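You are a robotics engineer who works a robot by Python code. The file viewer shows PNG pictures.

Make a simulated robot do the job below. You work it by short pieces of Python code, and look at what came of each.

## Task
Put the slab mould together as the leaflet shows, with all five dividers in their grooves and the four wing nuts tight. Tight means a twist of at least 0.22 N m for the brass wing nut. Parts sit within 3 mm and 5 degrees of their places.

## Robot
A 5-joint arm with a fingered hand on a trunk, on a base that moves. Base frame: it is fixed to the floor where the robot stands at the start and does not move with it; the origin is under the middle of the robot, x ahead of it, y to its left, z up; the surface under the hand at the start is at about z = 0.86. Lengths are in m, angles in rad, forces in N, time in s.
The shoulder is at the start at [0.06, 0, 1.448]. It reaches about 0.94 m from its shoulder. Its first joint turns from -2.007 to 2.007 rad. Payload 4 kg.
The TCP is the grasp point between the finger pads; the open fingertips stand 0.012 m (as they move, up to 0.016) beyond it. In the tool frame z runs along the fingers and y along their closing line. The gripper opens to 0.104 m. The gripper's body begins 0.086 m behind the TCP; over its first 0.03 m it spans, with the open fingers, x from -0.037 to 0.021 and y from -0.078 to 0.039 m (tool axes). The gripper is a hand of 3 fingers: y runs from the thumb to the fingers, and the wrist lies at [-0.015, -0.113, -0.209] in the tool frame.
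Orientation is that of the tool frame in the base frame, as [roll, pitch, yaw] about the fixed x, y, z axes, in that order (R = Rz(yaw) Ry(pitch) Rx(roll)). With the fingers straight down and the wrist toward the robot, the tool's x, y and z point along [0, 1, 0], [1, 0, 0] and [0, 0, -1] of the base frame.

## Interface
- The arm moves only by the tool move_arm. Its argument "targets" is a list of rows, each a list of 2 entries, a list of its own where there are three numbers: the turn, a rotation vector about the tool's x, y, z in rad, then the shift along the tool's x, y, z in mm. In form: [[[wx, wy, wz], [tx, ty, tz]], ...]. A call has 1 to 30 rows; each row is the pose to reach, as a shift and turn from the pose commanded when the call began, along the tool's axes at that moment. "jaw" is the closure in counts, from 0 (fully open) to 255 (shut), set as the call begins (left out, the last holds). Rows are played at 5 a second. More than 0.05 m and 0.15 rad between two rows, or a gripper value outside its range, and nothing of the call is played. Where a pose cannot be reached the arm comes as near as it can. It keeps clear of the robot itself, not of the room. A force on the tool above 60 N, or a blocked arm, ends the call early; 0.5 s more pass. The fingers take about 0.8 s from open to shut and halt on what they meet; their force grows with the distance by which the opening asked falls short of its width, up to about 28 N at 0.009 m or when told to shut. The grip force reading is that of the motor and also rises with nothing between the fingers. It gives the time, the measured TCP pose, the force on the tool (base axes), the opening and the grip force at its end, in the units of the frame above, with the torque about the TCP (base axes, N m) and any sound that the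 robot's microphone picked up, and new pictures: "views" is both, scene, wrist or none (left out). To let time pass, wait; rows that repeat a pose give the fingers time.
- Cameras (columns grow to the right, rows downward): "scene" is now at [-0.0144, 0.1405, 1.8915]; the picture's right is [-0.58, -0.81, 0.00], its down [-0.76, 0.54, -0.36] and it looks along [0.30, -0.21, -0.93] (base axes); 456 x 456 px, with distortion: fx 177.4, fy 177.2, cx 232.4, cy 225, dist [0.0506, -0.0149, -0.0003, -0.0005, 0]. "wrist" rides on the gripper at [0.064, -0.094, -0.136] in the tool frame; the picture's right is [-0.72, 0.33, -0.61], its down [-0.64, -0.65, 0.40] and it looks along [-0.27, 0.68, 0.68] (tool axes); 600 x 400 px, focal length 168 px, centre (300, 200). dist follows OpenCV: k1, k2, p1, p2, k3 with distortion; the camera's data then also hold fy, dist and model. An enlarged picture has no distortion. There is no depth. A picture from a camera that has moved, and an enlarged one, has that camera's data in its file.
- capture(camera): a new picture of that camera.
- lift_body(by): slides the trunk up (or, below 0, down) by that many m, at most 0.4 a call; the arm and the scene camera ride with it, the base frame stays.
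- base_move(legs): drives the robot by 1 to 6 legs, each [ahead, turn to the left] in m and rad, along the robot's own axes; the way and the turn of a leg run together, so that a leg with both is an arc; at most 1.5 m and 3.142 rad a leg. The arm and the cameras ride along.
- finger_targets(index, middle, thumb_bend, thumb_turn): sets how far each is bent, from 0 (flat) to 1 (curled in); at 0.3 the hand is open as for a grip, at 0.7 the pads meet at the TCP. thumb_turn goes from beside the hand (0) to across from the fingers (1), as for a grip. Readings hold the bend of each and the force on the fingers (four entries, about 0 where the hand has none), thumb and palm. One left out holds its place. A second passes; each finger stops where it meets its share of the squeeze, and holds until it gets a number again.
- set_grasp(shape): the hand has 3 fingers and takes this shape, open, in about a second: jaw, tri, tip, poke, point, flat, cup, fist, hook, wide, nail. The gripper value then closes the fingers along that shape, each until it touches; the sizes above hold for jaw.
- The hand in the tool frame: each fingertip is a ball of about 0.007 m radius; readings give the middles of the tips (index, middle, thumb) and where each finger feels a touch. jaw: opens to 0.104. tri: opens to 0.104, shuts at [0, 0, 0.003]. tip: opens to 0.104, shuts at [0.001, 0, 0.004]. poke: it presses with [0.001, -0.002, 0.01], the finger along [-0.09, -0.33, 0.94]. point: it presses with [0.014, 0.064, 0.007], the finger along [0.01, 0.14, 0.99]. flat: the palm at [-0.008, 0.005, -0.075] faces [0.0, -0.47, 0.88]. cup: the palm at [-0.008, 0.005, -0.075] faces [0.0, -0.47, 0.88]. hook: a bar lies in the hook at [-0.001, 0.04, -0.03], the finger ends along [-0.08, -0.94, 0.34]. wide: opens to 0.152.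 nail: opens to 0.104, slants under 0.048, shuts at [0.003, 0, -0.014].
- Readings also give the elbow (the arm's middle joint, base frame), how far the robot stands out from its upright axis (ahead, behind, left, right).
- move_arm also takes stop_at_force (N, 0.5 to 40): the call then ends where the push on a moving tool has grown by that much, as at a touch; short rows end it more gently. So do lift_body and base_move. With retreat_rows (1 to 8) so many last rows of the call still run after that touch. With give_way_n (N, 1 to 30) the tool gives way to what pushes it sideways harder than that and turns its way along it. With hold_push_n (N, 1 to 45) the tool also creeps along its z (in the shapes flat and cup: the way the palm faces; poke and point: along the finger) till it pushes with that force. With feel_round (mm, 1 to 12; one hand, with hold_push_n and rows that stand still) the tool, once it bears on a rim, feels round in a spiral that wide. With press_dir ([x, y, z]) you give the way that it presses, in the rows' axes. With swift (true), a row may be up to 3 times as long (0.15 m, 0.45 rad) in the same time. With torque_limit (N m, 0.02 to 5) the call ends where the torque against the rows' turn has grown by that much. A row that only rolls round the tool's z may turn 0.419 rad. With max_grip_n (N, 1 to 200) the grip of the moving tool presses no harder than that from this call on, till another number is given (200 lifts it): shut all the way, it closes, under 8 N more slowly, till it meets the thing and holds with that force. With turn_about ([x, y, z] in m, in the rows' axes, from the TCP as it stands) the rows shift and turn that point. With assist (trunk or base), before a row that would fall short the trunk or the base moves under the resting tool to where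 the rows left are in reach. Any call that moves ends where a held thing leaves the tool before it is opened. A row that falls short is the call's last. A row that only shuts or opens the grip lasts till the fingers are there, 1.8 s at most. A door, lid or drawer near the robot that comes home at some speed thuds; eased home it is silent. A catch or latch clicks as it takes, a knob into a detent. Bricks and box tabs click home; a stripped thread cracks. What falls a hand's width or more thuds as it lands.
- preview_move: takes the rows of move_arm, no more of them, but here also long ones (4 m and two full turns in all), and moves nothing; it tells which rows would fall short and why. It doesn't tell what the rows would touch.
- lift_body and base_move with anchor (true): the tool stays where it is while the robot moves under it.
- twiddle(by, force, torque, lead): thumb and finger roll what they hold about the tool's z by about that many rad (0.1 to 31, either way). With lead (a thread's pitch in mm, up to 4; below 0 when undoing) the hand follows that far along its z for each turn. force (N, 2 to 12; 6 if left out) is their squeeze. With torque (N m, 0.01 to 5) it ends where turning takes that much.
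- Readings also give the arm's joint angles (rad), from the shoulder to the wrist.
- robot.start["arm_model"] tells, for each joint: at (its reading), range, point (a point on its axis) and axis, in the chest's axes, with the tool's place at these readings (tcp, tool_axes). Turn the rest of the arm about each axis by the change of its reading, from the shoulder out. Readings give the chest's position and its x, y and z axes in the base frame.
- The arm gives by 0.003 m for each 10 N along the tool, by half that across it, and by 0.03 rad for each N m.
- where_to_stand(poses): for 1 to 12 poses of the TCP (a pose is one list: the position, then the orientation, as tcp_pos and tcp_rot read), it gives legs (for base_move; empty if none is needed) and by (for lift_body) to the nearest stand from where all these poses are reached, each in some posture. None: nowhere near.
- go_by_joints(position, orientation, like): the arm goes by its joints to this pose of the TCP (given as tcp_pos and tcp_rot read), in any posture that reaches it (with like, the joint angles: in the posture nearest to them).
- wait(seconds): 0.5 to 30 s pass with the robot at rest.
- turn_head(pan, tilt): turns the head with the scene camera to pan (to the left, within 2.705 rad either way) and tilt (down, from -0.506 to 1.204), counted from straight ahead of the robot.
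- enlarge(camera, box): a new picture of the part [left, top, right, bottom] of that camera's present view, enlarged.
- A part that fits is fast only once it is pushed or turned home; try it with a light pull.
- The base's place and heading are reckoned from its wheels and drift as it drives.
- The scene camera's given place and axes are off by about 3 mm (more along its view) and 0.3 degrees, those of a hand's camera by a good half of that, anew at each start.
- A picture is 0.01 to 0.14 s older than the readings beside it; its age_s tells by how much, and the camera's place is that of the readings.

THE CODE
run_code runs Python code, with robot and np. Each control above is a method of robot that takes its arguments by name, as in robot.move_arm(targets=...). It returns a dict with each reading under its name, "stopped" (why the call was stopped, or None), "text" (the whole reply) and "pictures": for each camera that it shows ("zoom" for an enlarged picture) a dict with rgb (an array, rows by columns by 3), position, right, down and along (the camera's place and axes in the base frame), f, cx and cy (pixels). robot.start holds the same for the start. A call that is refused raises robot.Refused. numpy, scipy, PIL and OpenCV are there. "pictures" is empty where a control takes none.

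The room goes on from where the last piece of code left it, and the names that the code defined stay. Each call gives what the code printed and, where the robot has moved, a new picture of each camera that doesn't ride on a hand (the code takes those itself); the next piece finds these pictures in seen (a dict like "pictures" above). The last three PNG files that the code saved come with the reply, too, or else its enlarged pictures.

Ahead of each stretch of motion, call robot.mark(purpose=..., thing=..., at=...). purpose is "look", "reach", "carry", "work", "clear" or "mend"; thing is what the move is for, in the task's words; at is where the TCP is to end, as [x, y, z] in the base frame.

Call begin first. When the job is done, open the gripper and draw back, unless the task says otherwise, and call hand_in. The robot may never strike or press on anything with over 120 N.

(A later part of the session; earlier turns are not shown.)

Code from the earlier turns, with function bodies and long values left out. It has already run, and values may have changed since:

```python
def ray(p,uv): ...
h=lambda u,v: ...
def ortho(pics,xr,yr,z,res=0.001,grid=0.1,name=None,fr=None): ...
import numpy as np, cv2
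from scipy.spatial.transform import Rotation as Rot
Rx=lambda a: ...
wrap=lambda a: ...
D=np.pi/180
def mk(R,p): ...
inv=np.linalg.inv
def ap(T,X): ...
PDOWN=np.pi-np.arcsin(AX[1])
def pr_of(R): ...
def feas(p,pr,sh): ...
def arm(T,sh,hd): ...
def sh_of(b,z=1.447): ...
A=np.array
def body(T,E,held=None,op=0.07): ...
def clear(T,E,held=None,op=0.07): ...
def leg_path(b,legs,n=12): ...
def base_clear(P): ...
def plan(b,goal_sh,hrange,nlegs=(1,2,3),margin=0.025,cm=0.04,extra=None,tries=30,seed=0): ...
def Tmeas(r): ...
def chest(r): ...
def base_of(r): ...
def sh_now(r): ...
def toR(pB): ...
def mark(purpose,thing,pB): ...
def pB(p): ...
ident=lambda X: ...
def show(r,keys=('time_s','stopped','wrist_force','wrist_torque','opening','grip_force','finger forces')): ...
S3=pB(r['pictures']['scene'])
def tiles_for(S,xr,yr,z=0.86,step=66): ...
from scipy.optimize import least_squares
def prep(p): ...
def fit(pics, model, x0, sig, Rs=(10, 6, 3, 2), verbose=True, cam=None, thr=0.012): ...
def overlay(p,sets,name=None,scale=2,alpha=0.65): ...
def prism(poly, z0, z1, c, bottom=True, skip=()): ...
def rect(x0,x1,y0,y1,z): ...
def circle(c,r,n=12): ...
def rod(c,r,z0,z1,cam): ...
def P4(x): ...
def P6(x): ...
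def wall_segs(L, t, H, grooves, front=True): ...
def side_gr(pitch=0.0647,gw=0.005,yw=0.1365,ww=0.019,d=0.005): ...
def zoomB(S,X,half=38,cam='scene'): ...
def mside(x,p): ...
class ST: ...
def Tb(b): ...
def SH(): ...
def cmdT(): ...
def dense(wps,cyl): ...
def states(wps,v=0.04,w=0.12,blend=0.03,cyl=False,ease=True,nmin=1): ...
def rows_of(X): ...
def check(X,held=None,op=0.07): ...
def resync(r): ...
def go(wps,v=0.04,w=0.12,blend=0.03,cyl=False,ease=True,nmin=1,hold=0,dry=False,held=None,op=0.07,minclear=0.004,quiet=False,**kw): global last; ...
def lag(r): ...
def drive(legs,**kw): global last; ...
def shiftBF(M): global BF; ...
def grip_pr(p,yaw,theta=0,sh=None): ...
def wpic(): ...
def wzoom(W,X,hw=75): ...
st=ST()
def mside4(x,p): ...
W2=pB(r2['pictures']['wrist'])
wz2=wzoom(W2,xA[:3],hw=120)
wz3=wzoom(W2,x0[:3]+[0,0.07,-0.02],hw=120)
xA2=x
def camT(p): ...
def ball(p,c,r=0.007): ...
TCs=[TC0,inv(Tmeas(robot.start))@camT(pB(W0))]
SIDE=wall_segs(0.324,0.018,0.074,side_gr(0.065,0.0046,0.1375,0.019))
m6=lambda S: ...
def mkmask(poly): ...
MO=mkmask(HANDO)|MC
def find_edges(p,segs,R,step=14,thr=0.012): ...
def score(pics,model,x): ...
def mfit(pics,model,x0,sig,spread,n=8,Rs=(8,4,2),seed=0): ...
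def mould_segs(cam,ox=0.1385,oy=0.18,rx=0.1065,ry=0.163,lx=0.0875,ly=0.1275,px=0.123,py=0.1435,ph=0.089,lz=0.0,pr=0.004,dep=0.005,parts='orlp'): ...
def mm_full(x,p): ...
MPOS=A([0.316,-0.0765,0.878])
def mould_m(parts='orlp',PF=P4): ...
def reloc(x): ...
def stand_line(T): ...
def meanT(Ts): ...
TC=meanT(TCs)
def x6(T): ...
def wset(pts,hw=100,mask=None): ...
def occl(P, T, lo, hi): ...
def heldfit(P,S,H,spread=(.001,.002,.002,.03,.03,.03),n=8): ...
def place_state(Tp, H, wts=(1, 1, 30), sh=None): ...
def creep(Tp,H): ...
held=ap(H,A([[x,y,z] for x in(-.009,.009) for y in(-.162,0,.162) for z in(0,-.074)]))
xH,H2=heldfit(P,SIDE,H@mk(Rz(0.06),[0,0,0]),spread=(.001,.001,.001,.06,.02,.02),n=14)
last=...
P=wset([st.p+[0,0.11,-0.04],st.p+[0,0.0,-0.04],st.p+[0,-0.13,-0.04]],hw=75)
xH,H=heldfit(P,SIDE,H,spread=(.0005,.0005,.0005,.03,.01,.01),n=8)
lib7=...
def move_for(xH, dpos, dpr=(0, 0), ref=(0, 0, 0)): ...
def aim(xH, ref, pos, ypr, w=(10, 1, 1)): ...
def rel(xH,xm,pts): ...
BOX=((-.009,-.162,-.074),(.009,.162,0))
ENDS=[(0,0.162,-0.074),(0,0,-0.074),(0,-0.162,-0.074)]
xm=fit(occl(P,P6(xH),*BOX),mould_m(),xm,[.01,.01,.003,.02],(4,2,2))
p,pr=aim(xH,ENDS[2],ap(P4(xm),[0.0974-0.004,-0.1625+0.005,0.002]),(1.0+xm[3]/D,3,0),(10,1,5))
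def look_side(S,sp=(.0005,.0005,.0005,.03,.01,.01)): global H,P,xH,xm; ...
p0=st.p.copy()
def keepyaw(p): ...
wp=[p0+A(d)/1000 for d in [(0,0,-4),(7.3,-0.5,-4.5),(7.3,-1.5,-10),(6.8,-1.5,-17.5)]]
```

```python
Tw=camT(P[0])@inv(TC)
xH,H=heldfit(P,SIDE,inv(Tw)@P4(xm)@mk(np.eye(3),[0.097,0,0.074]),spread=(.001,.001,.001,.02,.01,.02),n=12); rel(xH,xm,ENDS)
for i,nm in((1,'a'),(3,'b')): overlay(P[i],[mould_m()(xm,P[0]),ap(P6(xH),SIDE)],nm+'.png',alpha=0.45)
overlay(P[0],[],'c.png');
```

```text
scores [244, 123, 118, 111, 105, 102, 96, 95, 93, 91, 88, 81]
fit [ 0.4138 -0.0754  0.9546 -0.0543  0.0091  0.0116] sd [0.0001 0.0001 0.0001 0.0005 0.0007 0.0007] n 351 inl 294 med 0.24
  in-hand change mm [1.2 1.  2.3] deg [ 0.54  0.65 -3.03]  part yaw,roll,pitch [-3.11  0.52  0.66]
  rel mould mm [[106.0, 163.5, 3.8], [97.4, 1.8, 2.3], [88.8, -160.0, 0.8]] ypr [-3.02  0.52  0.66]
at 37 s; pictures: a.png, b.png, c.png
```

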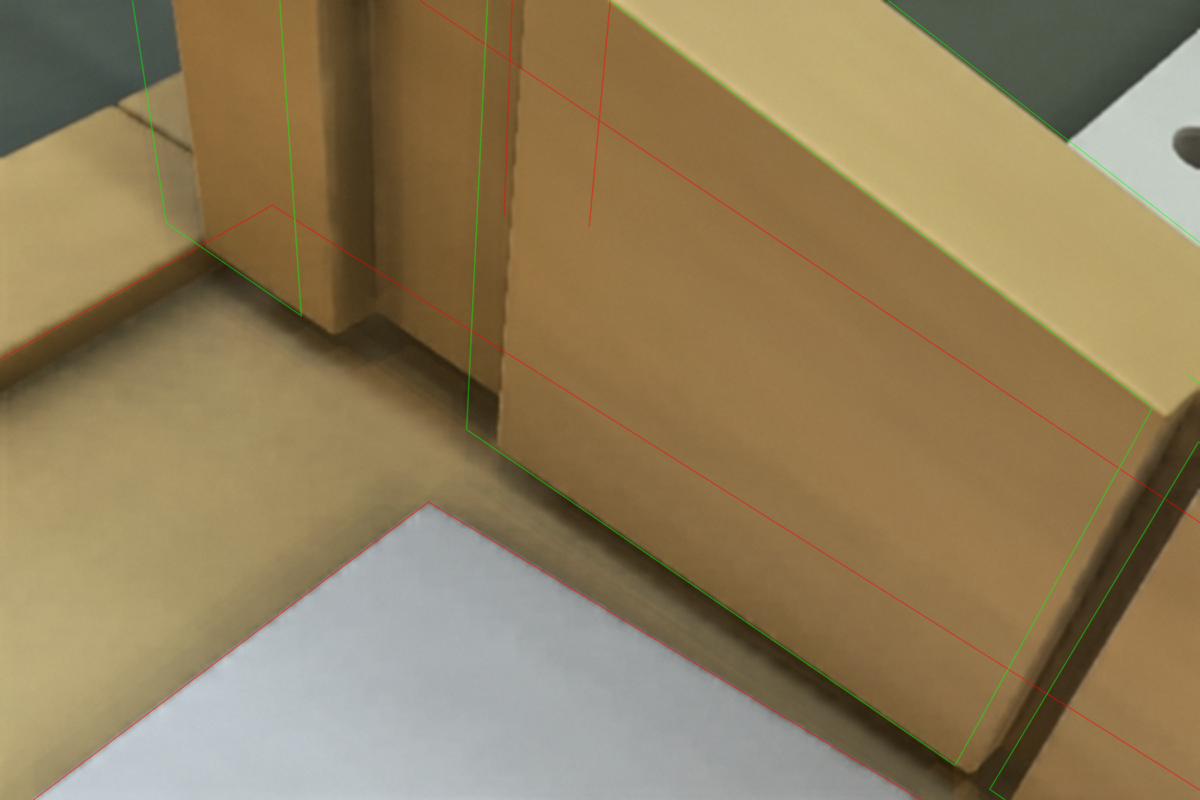

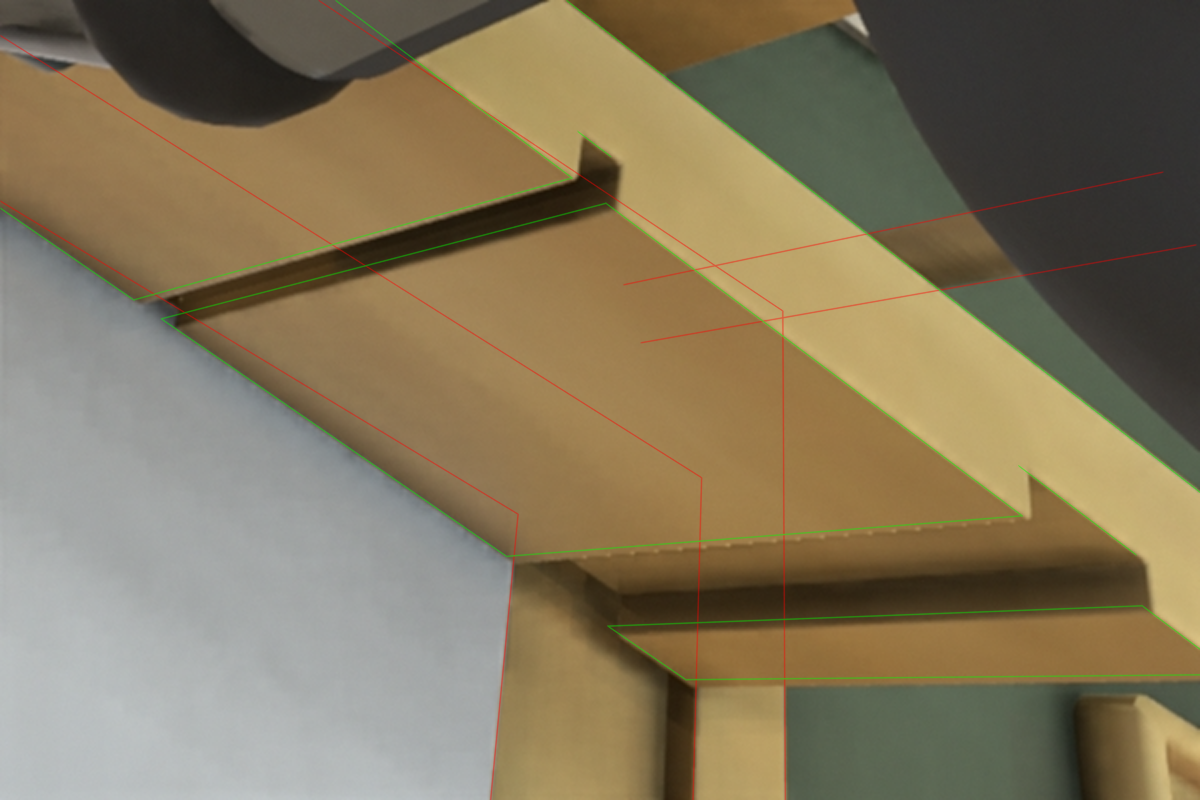

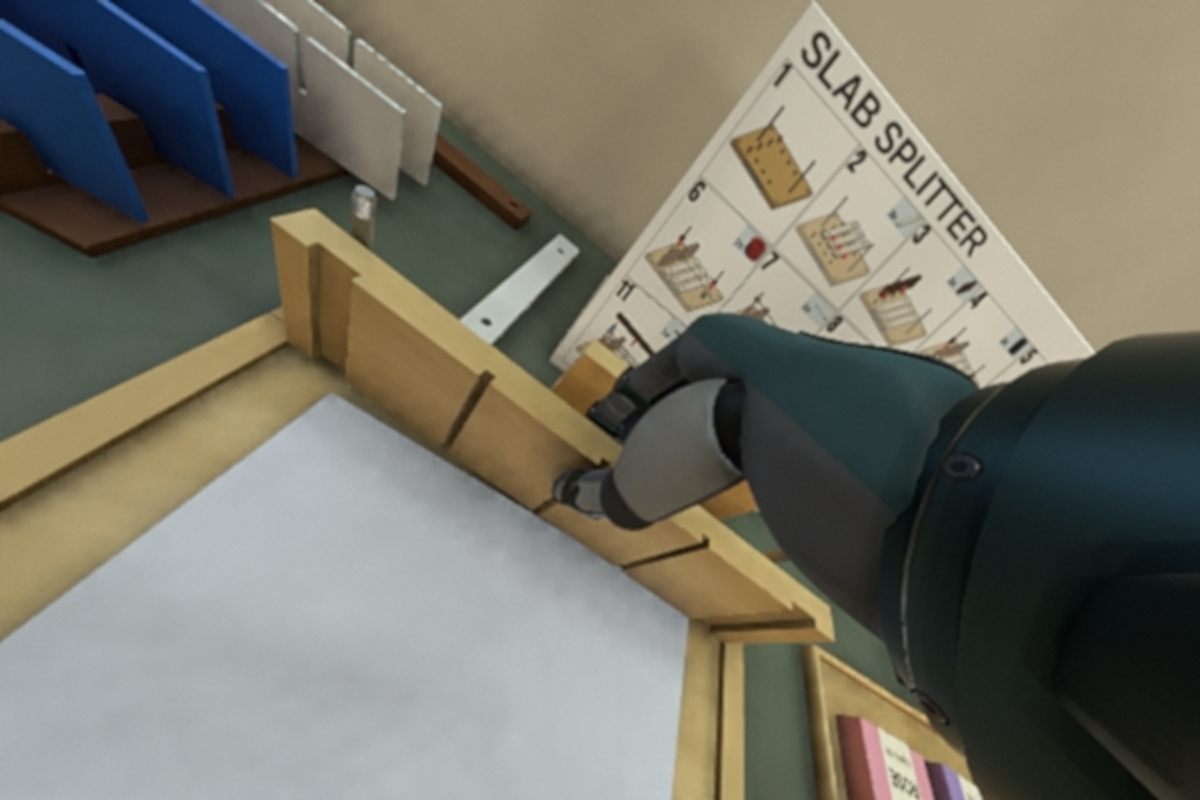

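```python
mark('mend','first long side wall',st.p+[0,0,-0.006])
prL=st.pr.copy()
Rn=Rx(4.8*D)@cmdT()[:3,:3]; pr=pr_of(Rn)[0]
p=st.p+[0.002,-0.002,0.021]
r=go([(st.p+[0,0,0.007],None),(p,pr)],v=0.008,w=0.04,blend=0.004,held=held,op=0.018)
def look_side(S,inits=(),sp=(.001,.002,.001,.03,.02,.02),n=8,pts=None,hw=60):
    global P,xH,H,xm
    P=wset(pts or [st.p+[0,0.12,-0.045],st.p+[0,0.0,-0.04],st.p+[0,-0.13,-0.045]],hw=hw)
    Tw=camT(P[0])@inv(TC); best=None; rng=np.random.default_rng(1)
    for x0 in [x6(Tw@H)]+[A(i,float) for i in inits]:
        for i in range(n):
            x=fit(P[:1],m6(S),x0+(i>0)*rng.normal(size=6)*A(sp),[.01,.01,.01,.05,.05,.1],(7,4,2),verbose=False); s=score(P[:1],m6(S),x)
            if best is None or s>best[0]: best=(s,x)
    xH=fit(P,m6(S),best[1],[.01,.01,.01,.05,.05,.1],(6,3,2)); Hn=inv(Tw)@P6(xH); d=inv(H)@Hn; H=Hn
    print('  in-hand change mm',(d[:3,3]*1000).round(1),'deg',(Rot.from_matrix(d[:3,:3]).as_rotvec()/D).round(2))
    xm=fit(occl(P,P6(xH),*BOX),MM,xm,[.01,.01,.003,.02],(10,6,3,2)); rel(xH,xm,ENDS)
    for i,nm in((1,'a'),(3,'b')): overlay(P[i],[MM(xm,P[0]),ap(P6(xH),S)],nm+'.png',alpha=0.45)
MM=mould_m()
look_side(SIDE)
```

```text
rows 6 Lmax 0.538 qmin [ 1.37  1.31  1.6  -0.51  0.18] qmax [ 1.38  1.36  1.64 -0.49  0.31] {}
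tcp [ 0.4174 -0.0769  0.9552] rpy [11.35 -1.49 -8.03] base [-0.1486 -0.2214] 84.81 chest z 1.4483 {'time_s': 38.4, 'stopped': None, 'wrist_force': [0.2, 0.4, -3.0], 'wrist_torque': [-0.03, 0.0, 0.04], 'opening': 0.0107, 'grip_force': 12.7, 'finger forces': [7.7, 4.4, 0.0, 0.0, 12.2, 0.0]}
   touch : [[0.0046, 0.0069, 0.0042], [-0.0103, 0.0082, 0.0043], [0.0, -0.0109, 0.0031]]
   joints allow a turn about the tool's z of : [0.0, 0.0]
  meas-cmd mm [-1.8  1.6 -2. ] deg [ 0.18 -0.05  0.25] q [ 1.374  1.319  1.641 -0.515  0.311]
fit [ 0.4157 -0.08    0.973  -0.0738  0.1095  0.0104] sd [0.     0.     0.0001 0.0002 0.0005 0.0006] n 467 inl 433 med 0.21
  in-hand change mm [ 1.3 -3.2 -2.1] deg [0.69 0.23 5.15]
fit [ 0.3162 -0.0741  0.8796 -0.0061] sd [0.0001 0.0001 0.0001 0.0005] n 211 inl 205 med 0.16
  rel mould mm [[110.3, 163.5, 37.6], [99.3, 2.9, 19.9], [88.2, -157.8, 2.2]] ypr [-3.88  6.27  0.6 ]
at 38 s; pictures: scene, a.png, b.png
```

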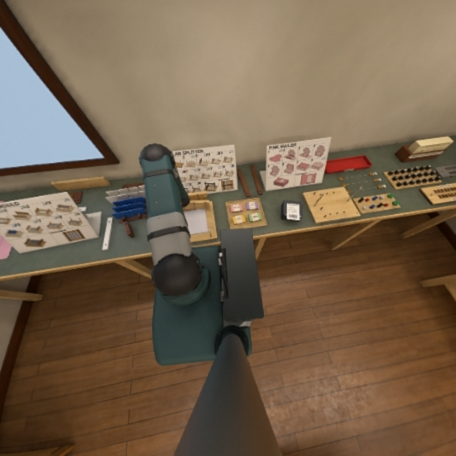

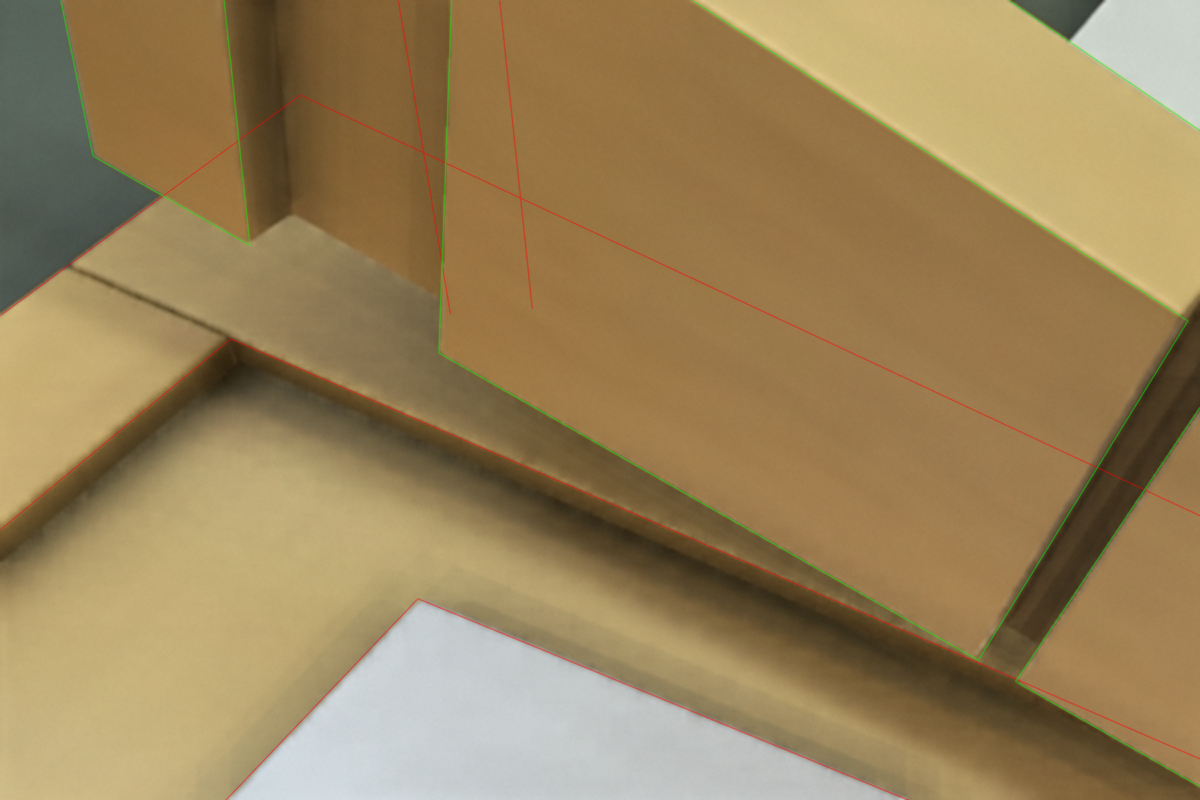

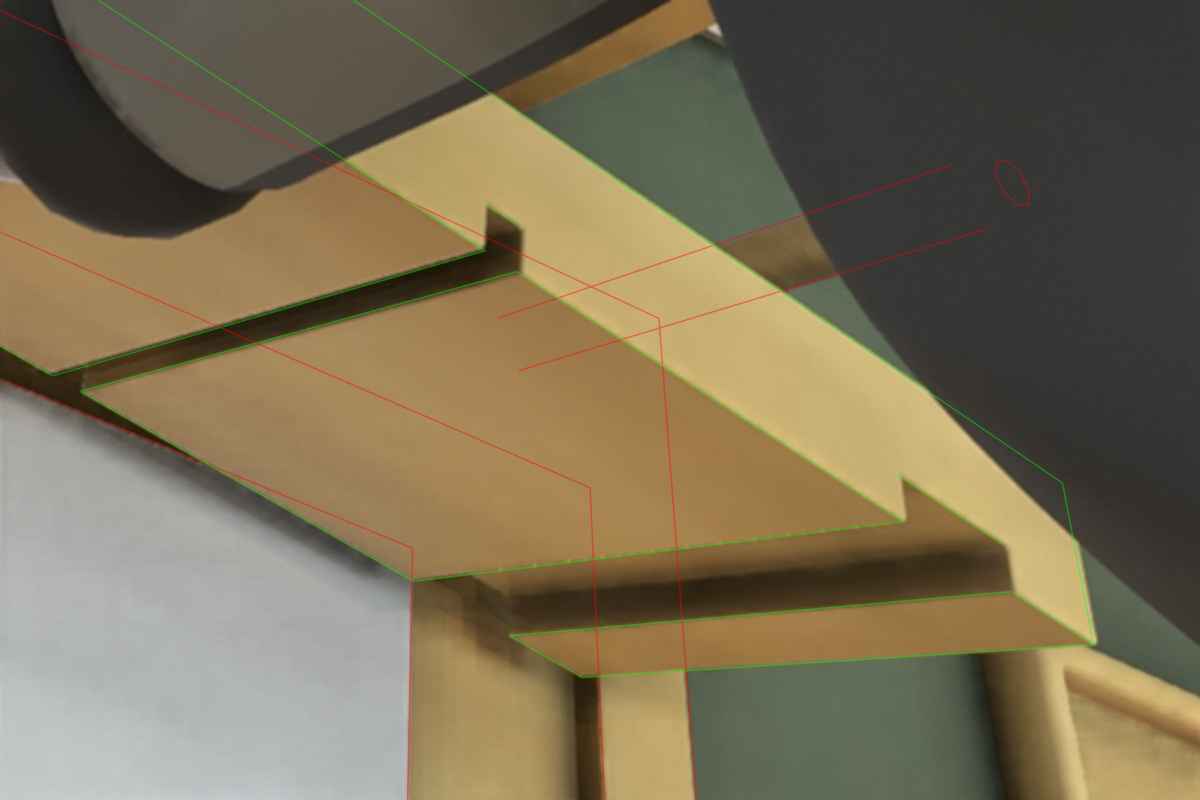

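```python
p0=st.p.copy()
wp=[p0+A(d)/1000 for d in [(1.5,-0.5,-4.4),(5.3,-2.5,-4.6),(5.3,-3.8,-5.8)]]
r=go([(w,None) for w in wp],v=0.0025,blend=0,ease=False,held=held,op=0.018)
look_side(SIDE,[xH+[0.005,-0.004,-0.006,0.03,0,0]])
```

```text
rows 5 Lmax 0.534 qmin [ 1.38  1.32  1.61 -0.51  0.31] qmax [ 1.39  1.33  1.64 -0.5   0.31] {}
tcp [ 0.4227 -0.0799  0.9496] rpy [11.23 -1.49 -8.32] base [-0.1488 -0.2213] 84.82 chest z 1.4484 {'time_s': 39.8, 'stopped': None, 'wrist_force': [-0.6, 2.6, -2.1], 'wrist_torque': [0.05, 0.01, 0.1], 'opening': 0.0108, 'grip_force': 13.3, 'finger forces': [6.8, 4.6, 0.0, 0.0, 14.0, 0.0]}
   touch : [[0.0067, 0.0071, 0.0042], [-0.0103, 0.0093, 0.0036], [-0.0008, -0.0111, 0.0038]]
   joints allow a turn about the tool's z of : [0.0, 0.0]
  meas-cmd mm [-1.8  2.5 -1.8] deg [ 0.07 -0.03  0.4 ] q [ 1.381  1.337  1.613 -0.504  0.312]
fit [ 0.4233 -0.0841  0.9673 -0.0343  0.1258  0.0371] sd [0.     0.     0.0001 0.0003 0.0005 0.0006] n 454 inl 421 med 0.24
  in-hand change mm [ 1.   0.3 -0.2] deg [0.95 1.86 2.47]
fit [ 0.3182 -0.0767  0.8789 -0.0019] sd [0.     0.0001 0.0001 0.0004] n 216 inl 216 med 0.11
  rel mould mm [[108.6, 162.7, 35.3], [102.6, 2.1, 15.0], [96.7, -158.5, -5.3]] ypr [-1.85  7.21  2.12]
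at 40 s; pictures: scene, a.png, b.png
```

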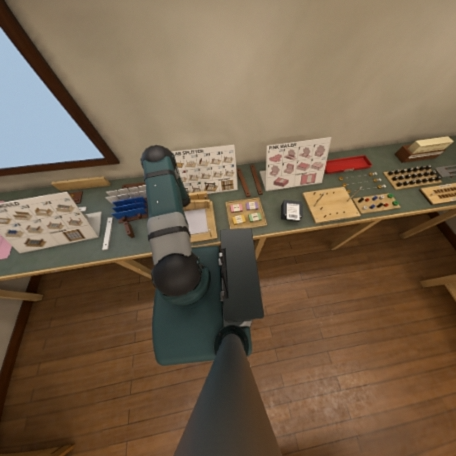

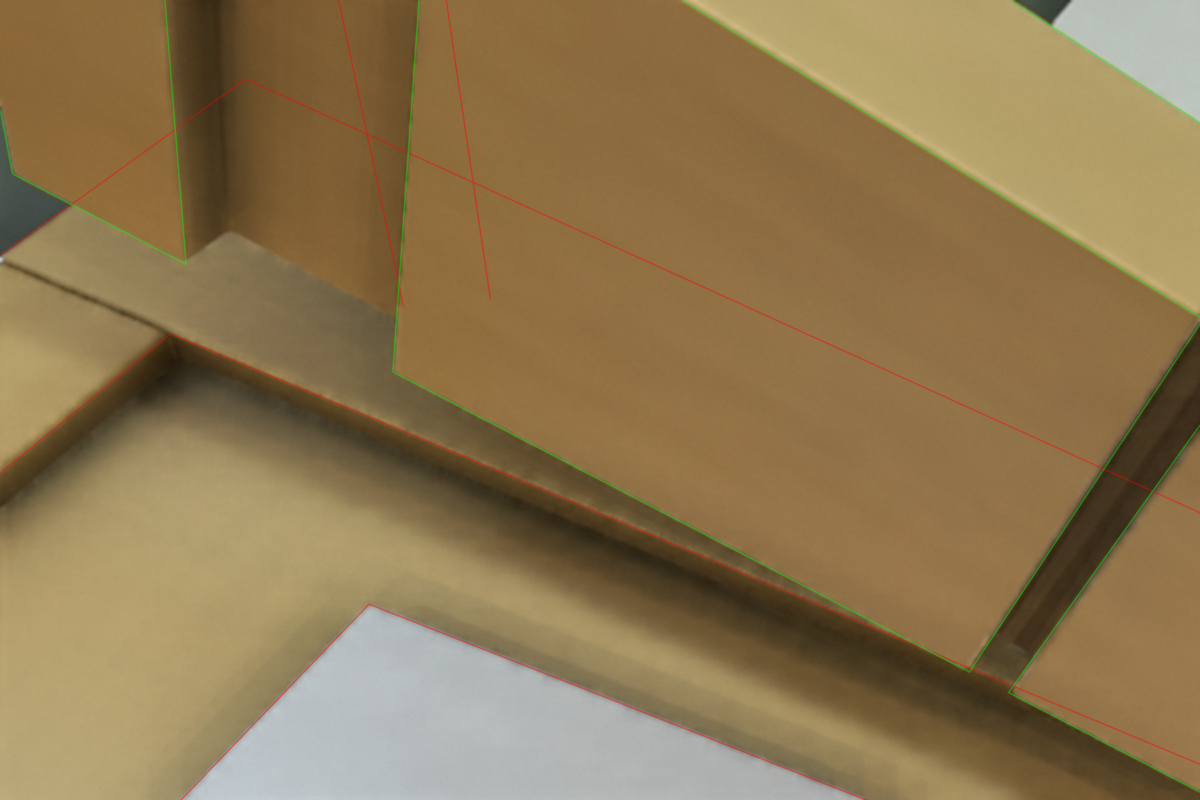

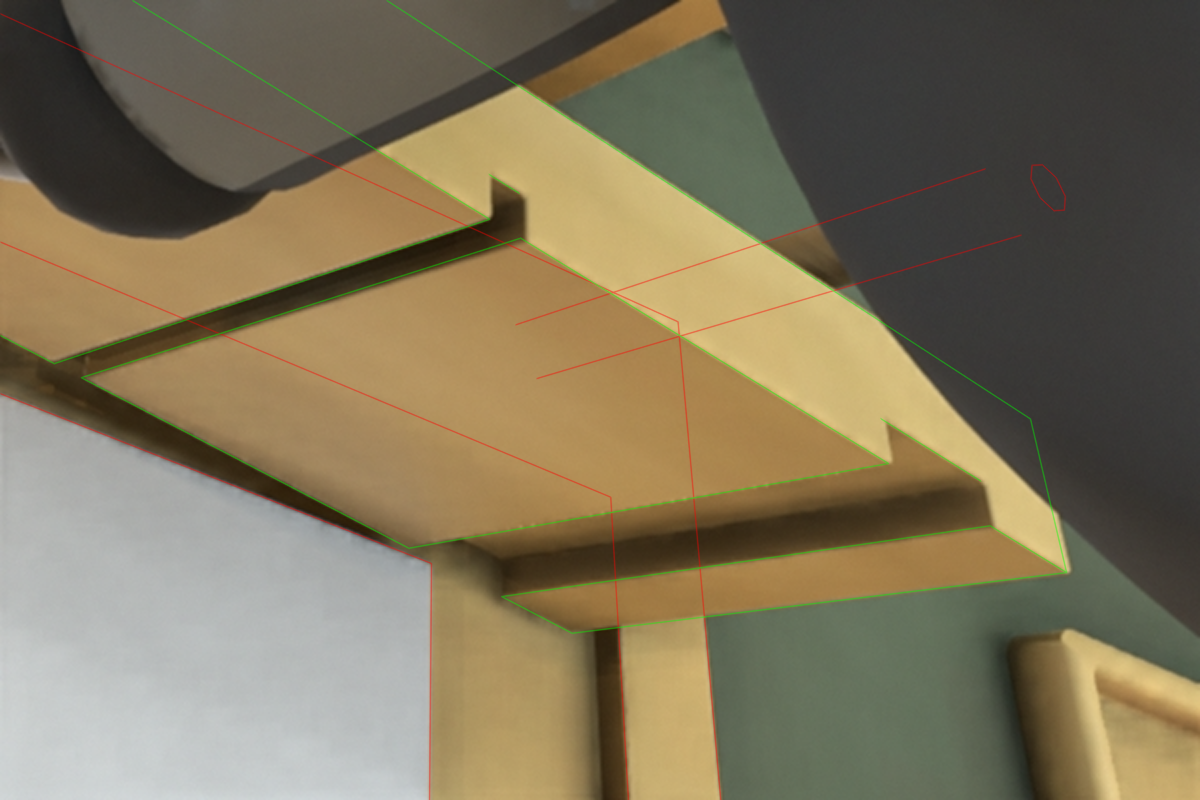

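```python
zc=wzoom(P[0],ap(P6(xH),[-0.009,-0.15,-0.07]),hw=30); overlay(zc,[],'a.png')
def msd(x,p): return ap(P6(x),wall_segs(0.324,x[6],x[7],side_gr(x[8],x[9],x[10],x[11],x[12])))
xs=fit(P,msd,np.r_[xH,0.018,0.074,0.065,0.0046,0.1375,0.019,0.005],[.01,.01,.01,.05,.05,.1]+[.002]*7,(3,2,2)); rel(xs,xm,[(0,0.162,-xs[7]),(0,-0.162,-xs[7])])
def msd2(x,p): return ap(P4(x),wall_segs(0.324,x[4],x[5],side_gr(x[6],x[7],x[8],x[9],x[10])))
xs2=fit([W2,wz2,wz3],msd2,np.r_[xA2,0.018,0.074,0.065,0.0046,0.1375,0.019,0.005],[.01,.01,.01,.05]+[.002]*7,(3,2,2))
xm6=fit(occl(P,P6(xH),*BOX),mould_m(PF=P6),np.r_[xm,0,0],[.01,.01,.003,.02,.01,.01],(3,2))
```

```text
fit [ 0.4232 -0.0842  0.9675 -0.0343  0.1266  0.0328  0.0182  0.0745  0.0651  0.0048  0.1375  0.0191  0.005 ] sd [0.0001 0.0001 0.0001 0.0003 0.0005 0.0012 0.0001 0.0002 0.0001 0.0001 0.0001 0.0001 0.0001] n 454 inl 438 med 0.17
  rel mould mm [[108.7, 162.8, 35.2], [96.9, -158.4, -5.7]] ypr [-1.86  7.25  1.88]
fit [0.2023 0.7158 0.9364 0.0859 0.0181 0.0744 0.065  0.0053 0.1376 0.019  0.005 ] sd [0.0001 0.0001 0.0002 0.0005 0.0001 0.0002 0.0001 0.0002 0.0002 0.0002 0.0001] n 363 inl 348 med 0.08
fit [ 0.3183 -0.0766  0.8789 -0.0019 -0.0002  0.0007] sd [0.     0.0002 0.0003 0.0006 0.0013 0.0028] n 216 inl 216 med 0.11
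at 40 s; pictures: a.png
```

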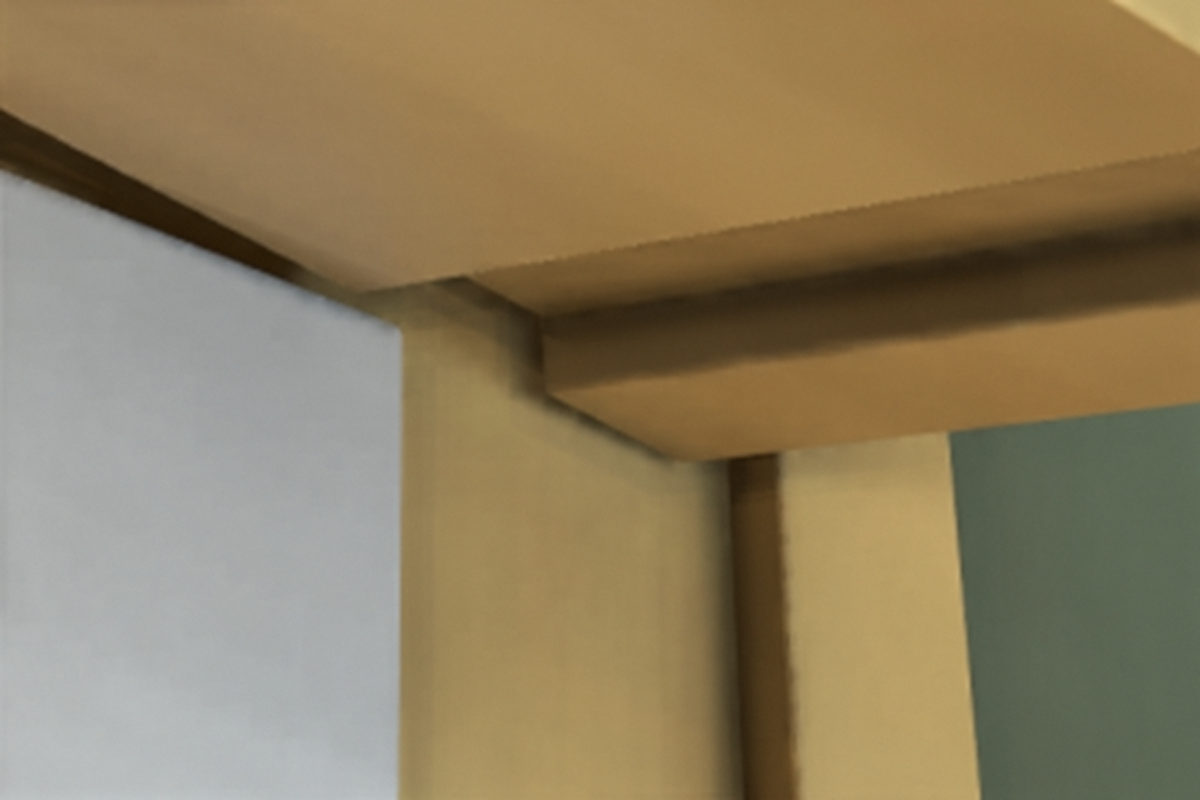

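```python
mark('carry','first long side wall',st.p+[-0.007,0.005,-0.02])
p0=st.p.copy(); pr0=st.pr.copy()
steps=[((-1.5,-1.4,1.8),0),((-4.5,1.2,-5.8),0.5),((-6.5,3.6,-13.5),1.0),((-6.5,4.6,-20.5),1.1)]
r=go([(p0+A(d)/1000,pr0+(prL-pr0)*f) for d,f in steps],v=0.003,w=0.03,blend=0,ease=False,stop_at_force=7,held=held,op=0.018)
SIDE=wall_segs(0.3235,0.018,0.0742,side_gr(0.065,0.005,0.1373,0.019))
look_side(SIDE,[x6(P4(xm)@mk(np.eye(3),[0.0974,0,0.069]))])
```

```text
rows 9 Lmax 0.544 qmin [ 1.37  1.33  1.57 -0.5   0.16] qmax [ 1.39  1.38  1.62 -0.49  0.31] {}
tcp [ 0.4182 -0.0765  0.9301] rpy [ 5.9  -1.52 -0.9 ] base [-0.1488 -0.2211] 84.82 chest z 1.4484 {'time_s': 42.0, 'stopped': None, 'wrist_force': [-0.4, 1.7, 0.3], 'wrist_torque': [0.01, 0.04, 0.01], 'opening': 0.0116, 'grip_force': 13.3, 'finger forces': [8.7, 3.6, 0.1, 0.0, 13.0, 0.0]}
   touch : [[0.0063, 0.0071, 0.0041], [-0.0116, 0.0083, 0.0038], [0.0004, -0.0097, 0.0036]]
   joints allow a turn about the tool's z of : [0.0, 0.0]
  meas-cmd mm [ 0.1  1.2 -0.8] deg [0.02 0.1  0.36] q [ 1.365  1.384  1.567 -0.487  0.166]
fit [ 0.4141 -0.0775  0.9487 -0.0025  0.0034  0.0035] sd [0.0001 0.     0.0001 0.0003 0.0006 0.0008] n 463 inl 326 med 0.47
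  in-hand change mm [-1.7  1.4  1.6] deg [-1.51 -2.68 -5.26]
fit [ 0.3156 -0.0767  0.8783 -0.0013] sd [0.0003 0.0001 0.0001 0.0014] n 124 inl 124 med 0.14
  rel mould mm [[98.5, 161.6, -3.1], [98.3, -0.4, -3.6], [98.1, -162.4, -4.2]] ypr [-0.07  0.2   0.2 ]
at 42 s; pictures: scene, a.png, b.png
```

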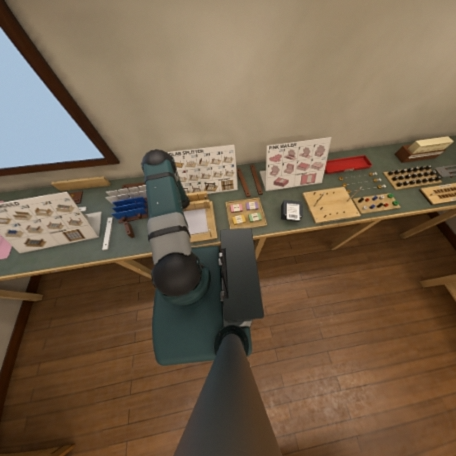

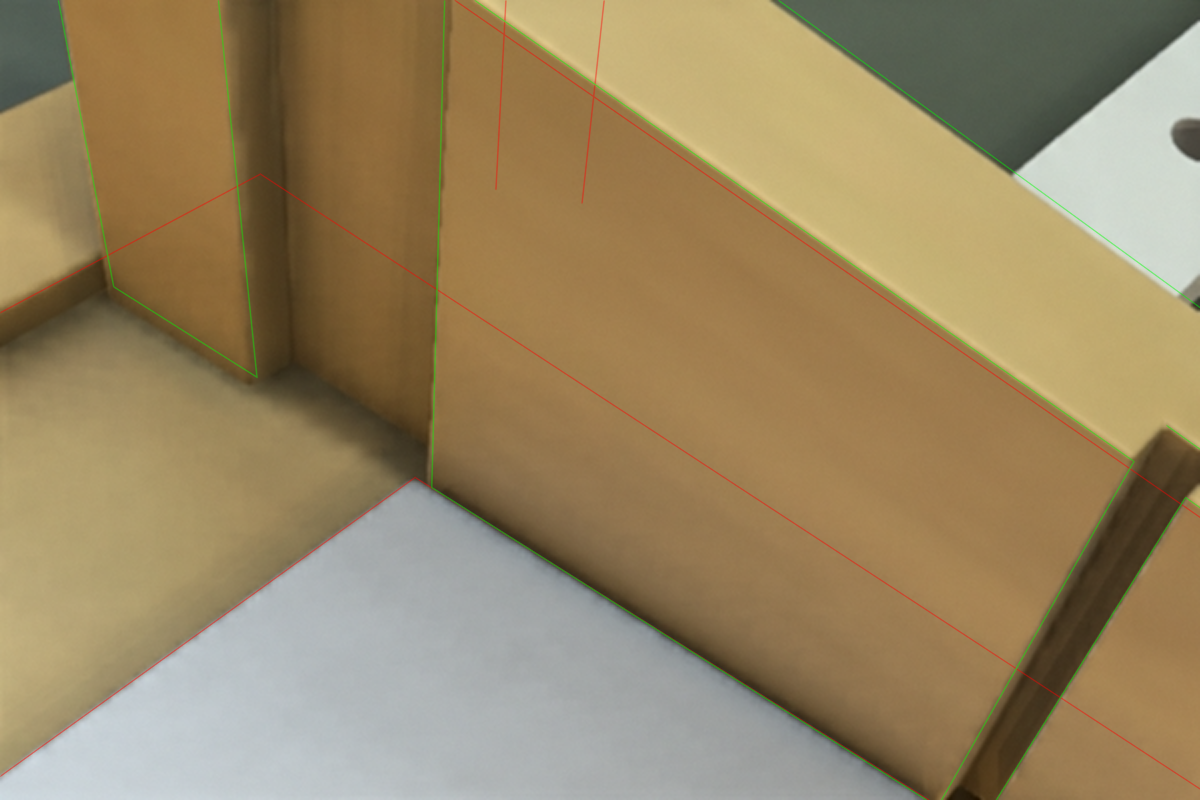

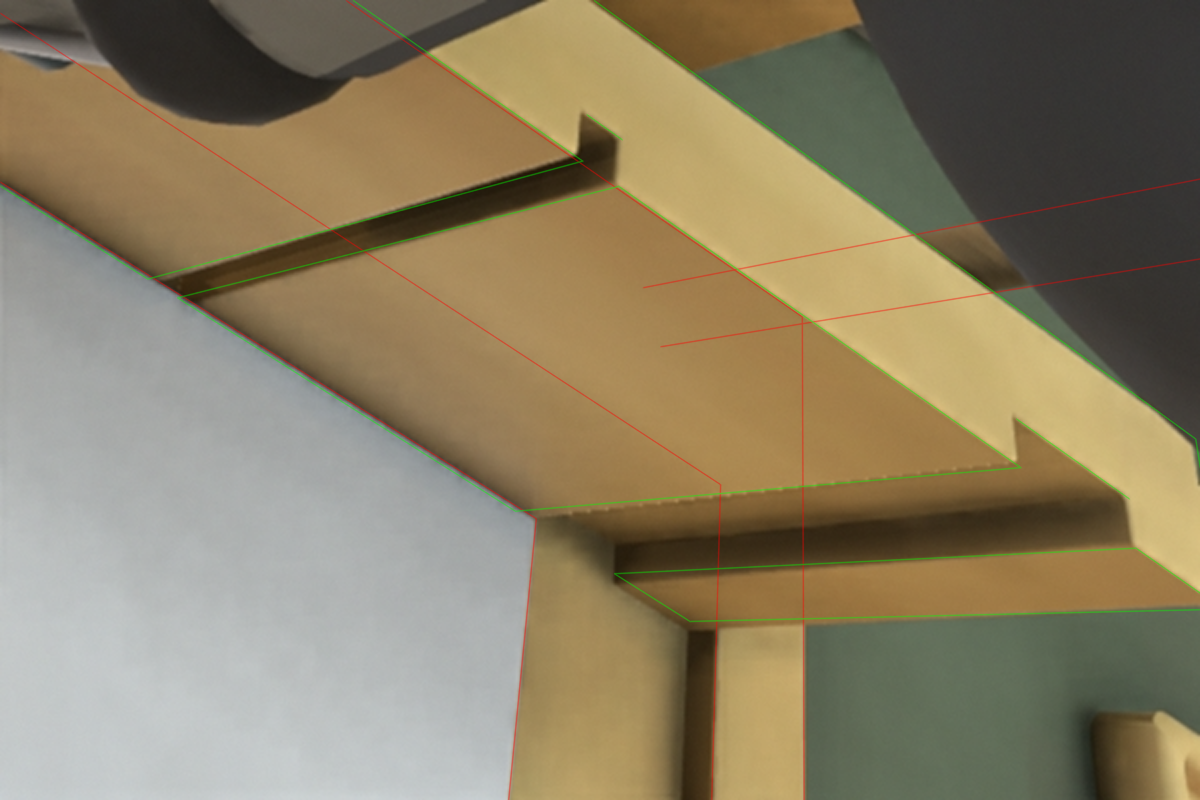

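```python
reloc(xm); xm=np.r_[MPOS[:2],xm[2],0]
mark('clear','first long side wall',st.p+[-0.15,0,0.26])
r=go([(st.p,None)],jaw=140,quiet=True)
prD=A([PDOWN,0])
r=go([(st.p+[0,0,0.045],None),(A([0.30,-0.10,1.18]),prD)],v=0.045,blend=0.02)
P=wset([MPOS+[0.1,0.1,0.03],MPOS+[0.1,-0.1,0.03]],hw=80,mask=MO); TCs.append(inv(Tmeas(r))@camT(P[0]))
overlay(P[0],[],'a.png')
Tc=dict(wz2); Tc.update(position=TC[:3,3],right=TC[:3,0],down=TC[:3,1],along=TC[:3,2])
for uv in [(707,229),(718,183),(803,103),(905,55),(960,10)]:
    d=ray(Tc,h(*uv)); print(uv,[(TC[:3,3]+d*(x-TC[0,3])/d[0]).round(3) for x in (0.006,0.014)])
for uv in [(180,141),(180,149),(258,152)]:
    d=ray(S3,uv); o=S3['position']; print(uv,[(o+d*(x-o[0])/d[0]).round(3) for x in (0.755,0.775)])
for g in [(0.05,0.76),(0.09,0.78)]:
    legs=plan(st.base,g,(0*D,90*D),nlegs=(1,2,3),tries=10)
```

```text
rows 8 Lmax 0.534 qmin [ 1.37  0.53  1.62 -0.5  -0.  ] qmax [ 1.38  1.33  2.35 -0.38  0.16] {'splitter leaflet': 0.096}
tcp [ 0.2984 -0.1001  1.1787] rpy [ 0.23 -0.03  5.86] base [-0.1483 -0.2217] 84.89 chest z 1.4483 {'time_s': 45.2, 'stopped': None, 'wrist_force': [0.0, -0.1, 0.6], 'wrist_torque': [0.04, 0.0, -0.03], 'opening': 0.0463, 'grip_force': 0.1, 'finger forces': [0.1, 0.1, 0.0, 0.0, 0.0, 0.0]}
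   joints allow a turn about the tool's z of : [0.0, 0.0]
  meas-cmd mm [-1.6 -0.1 -1.3] deg [ 0.23 -0.01  0.08] q [ 1.375  0.538  2.347 -0.389  0.007]
(707, 229) [array([0.006, 0.037, 0.005]), array([ 0.014,  0.019, -0.015])]
(718, 183) [array([0.006, 0.059, 0.012]), array([ 0.014,  0.038, -0.008])]
(803, 103) [array([ 0.006,  0.073, -0.016]), array([ 0.014,  0.05 , -0.032])]
(905, 55) [array([ 0.006,  0.06 , -0.052]), array([ 0.014,  0.039, -0.063])]
(960, 10) [array([ 0.006,  0.064, -0.065]), array([ 0.014,  0.042, -0.075])]
(180, 141) [array([0.755, 0.868, 1.072]), array([0.775, 0.877, 1.056])]
(180, 149) [array([0.755, 0.886, 1.007]), array([0.775, 0.895, 0.99 ])]
(258, 152) [array([0.755, 0.334, 1.018]), array([0.775, 0.332, 1.001])]
legs [[0.493, 0.215], [0.383, -0.526], [0.14, -0.828]] end [-0.007  0.74 ] hd 19.6 clear 0.025 col 0.145 cost 8.0
legs [[0.472, 0.221], [0.401, -0.529], [0.19, -0.908]] end [0.032 0.764] hd 15.2 clear 0.025 col 0.116 cost 8.2
at 45 s; pictures: scene, a.png
```

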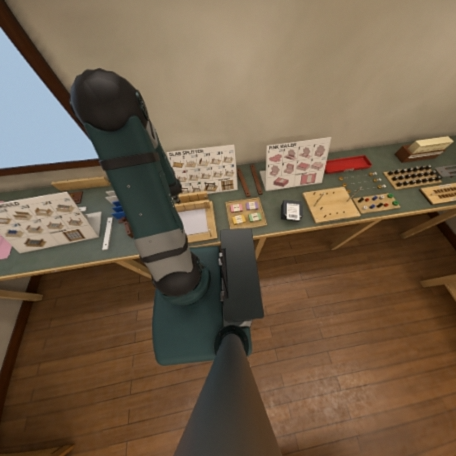

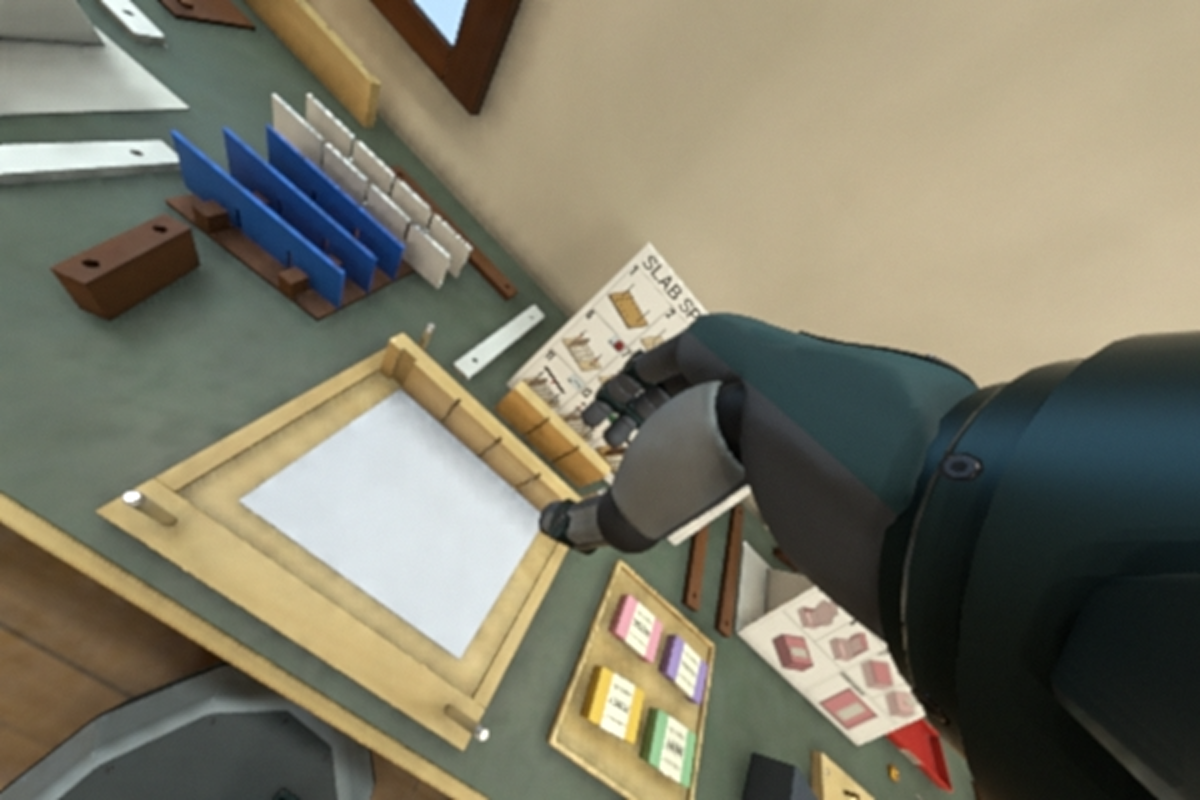

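```python
legs=plan(st.base,(0.17,0.785),(-20*D,5*D),nlegs=(2,3),tries=25)
def sweep(legs,held=None):
    o={}; Trel=inv(Tb(st.base))@cmdT()
    for b in leg_path(st.base,legs,15):
        T=Tb(b)@Trel; q,E,L=arm(T,sh_of(b,last['chest position'][2]),b[2])
        for k,c in clear(T,E,held).items(): o[k]=round(min(o.get(k,9),float(c)),3)
    print('sweep',o,'hand ends',T[:3,3].round(3)); return min(o.values())
assert sweep(legs)>0.02
mark('reach','second long side wall',[0.7325,0.607,0.915])
r=drive(legs)
r=robot.turn_head(pan=0.0,tilt=1.1); last=r
S4=pB(r['pictures']['scene']); tiles4=tiles_for(S4,(0.2,0.85),(-0.6,1.2))
ortho([S4]+tiles4,(0.15,0.9),(0.0,1.2),0.86,name='a.png',fr=ident)
ortho([S4]+tiles4,(0.15,0.9),(-0.8,0.4),0.86,name='b.png',fr=ident);
```

```text
legs [[0.555, 0.213], [0.455, -0.88], [0.144, -0.99]] end [0.111 0.796] hd -10.1 clear 0.025 col 0.049 cost 9.0
sweep {'mould leaflet': 0.043, 'splitter leaflet': 0.311, 'mailer leaflet': 0.614, 'wall': 0.318} hand ends [0.191 0.339 1.18 ]
tcp [0.1732 0.3312 1.1783] rpy [  0.29  -0.09 -90.91] base [0.1034 0.7885] -11.79 chest z 1.4484 {'time_s': 53.6, 'stopped': None, 'wrist_force': [-0.1, -0.3, 0.0], 'wrist_torque': [-0.01, -0.01, 0.02], 'opening': 0.0463, 'grip_force': 0.1, 'finger forces': [0.0, 0.0, 0.0, 0.1, 0.0, 0.1]}
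at 56 s; pictures: scene, a.png, b.png
```

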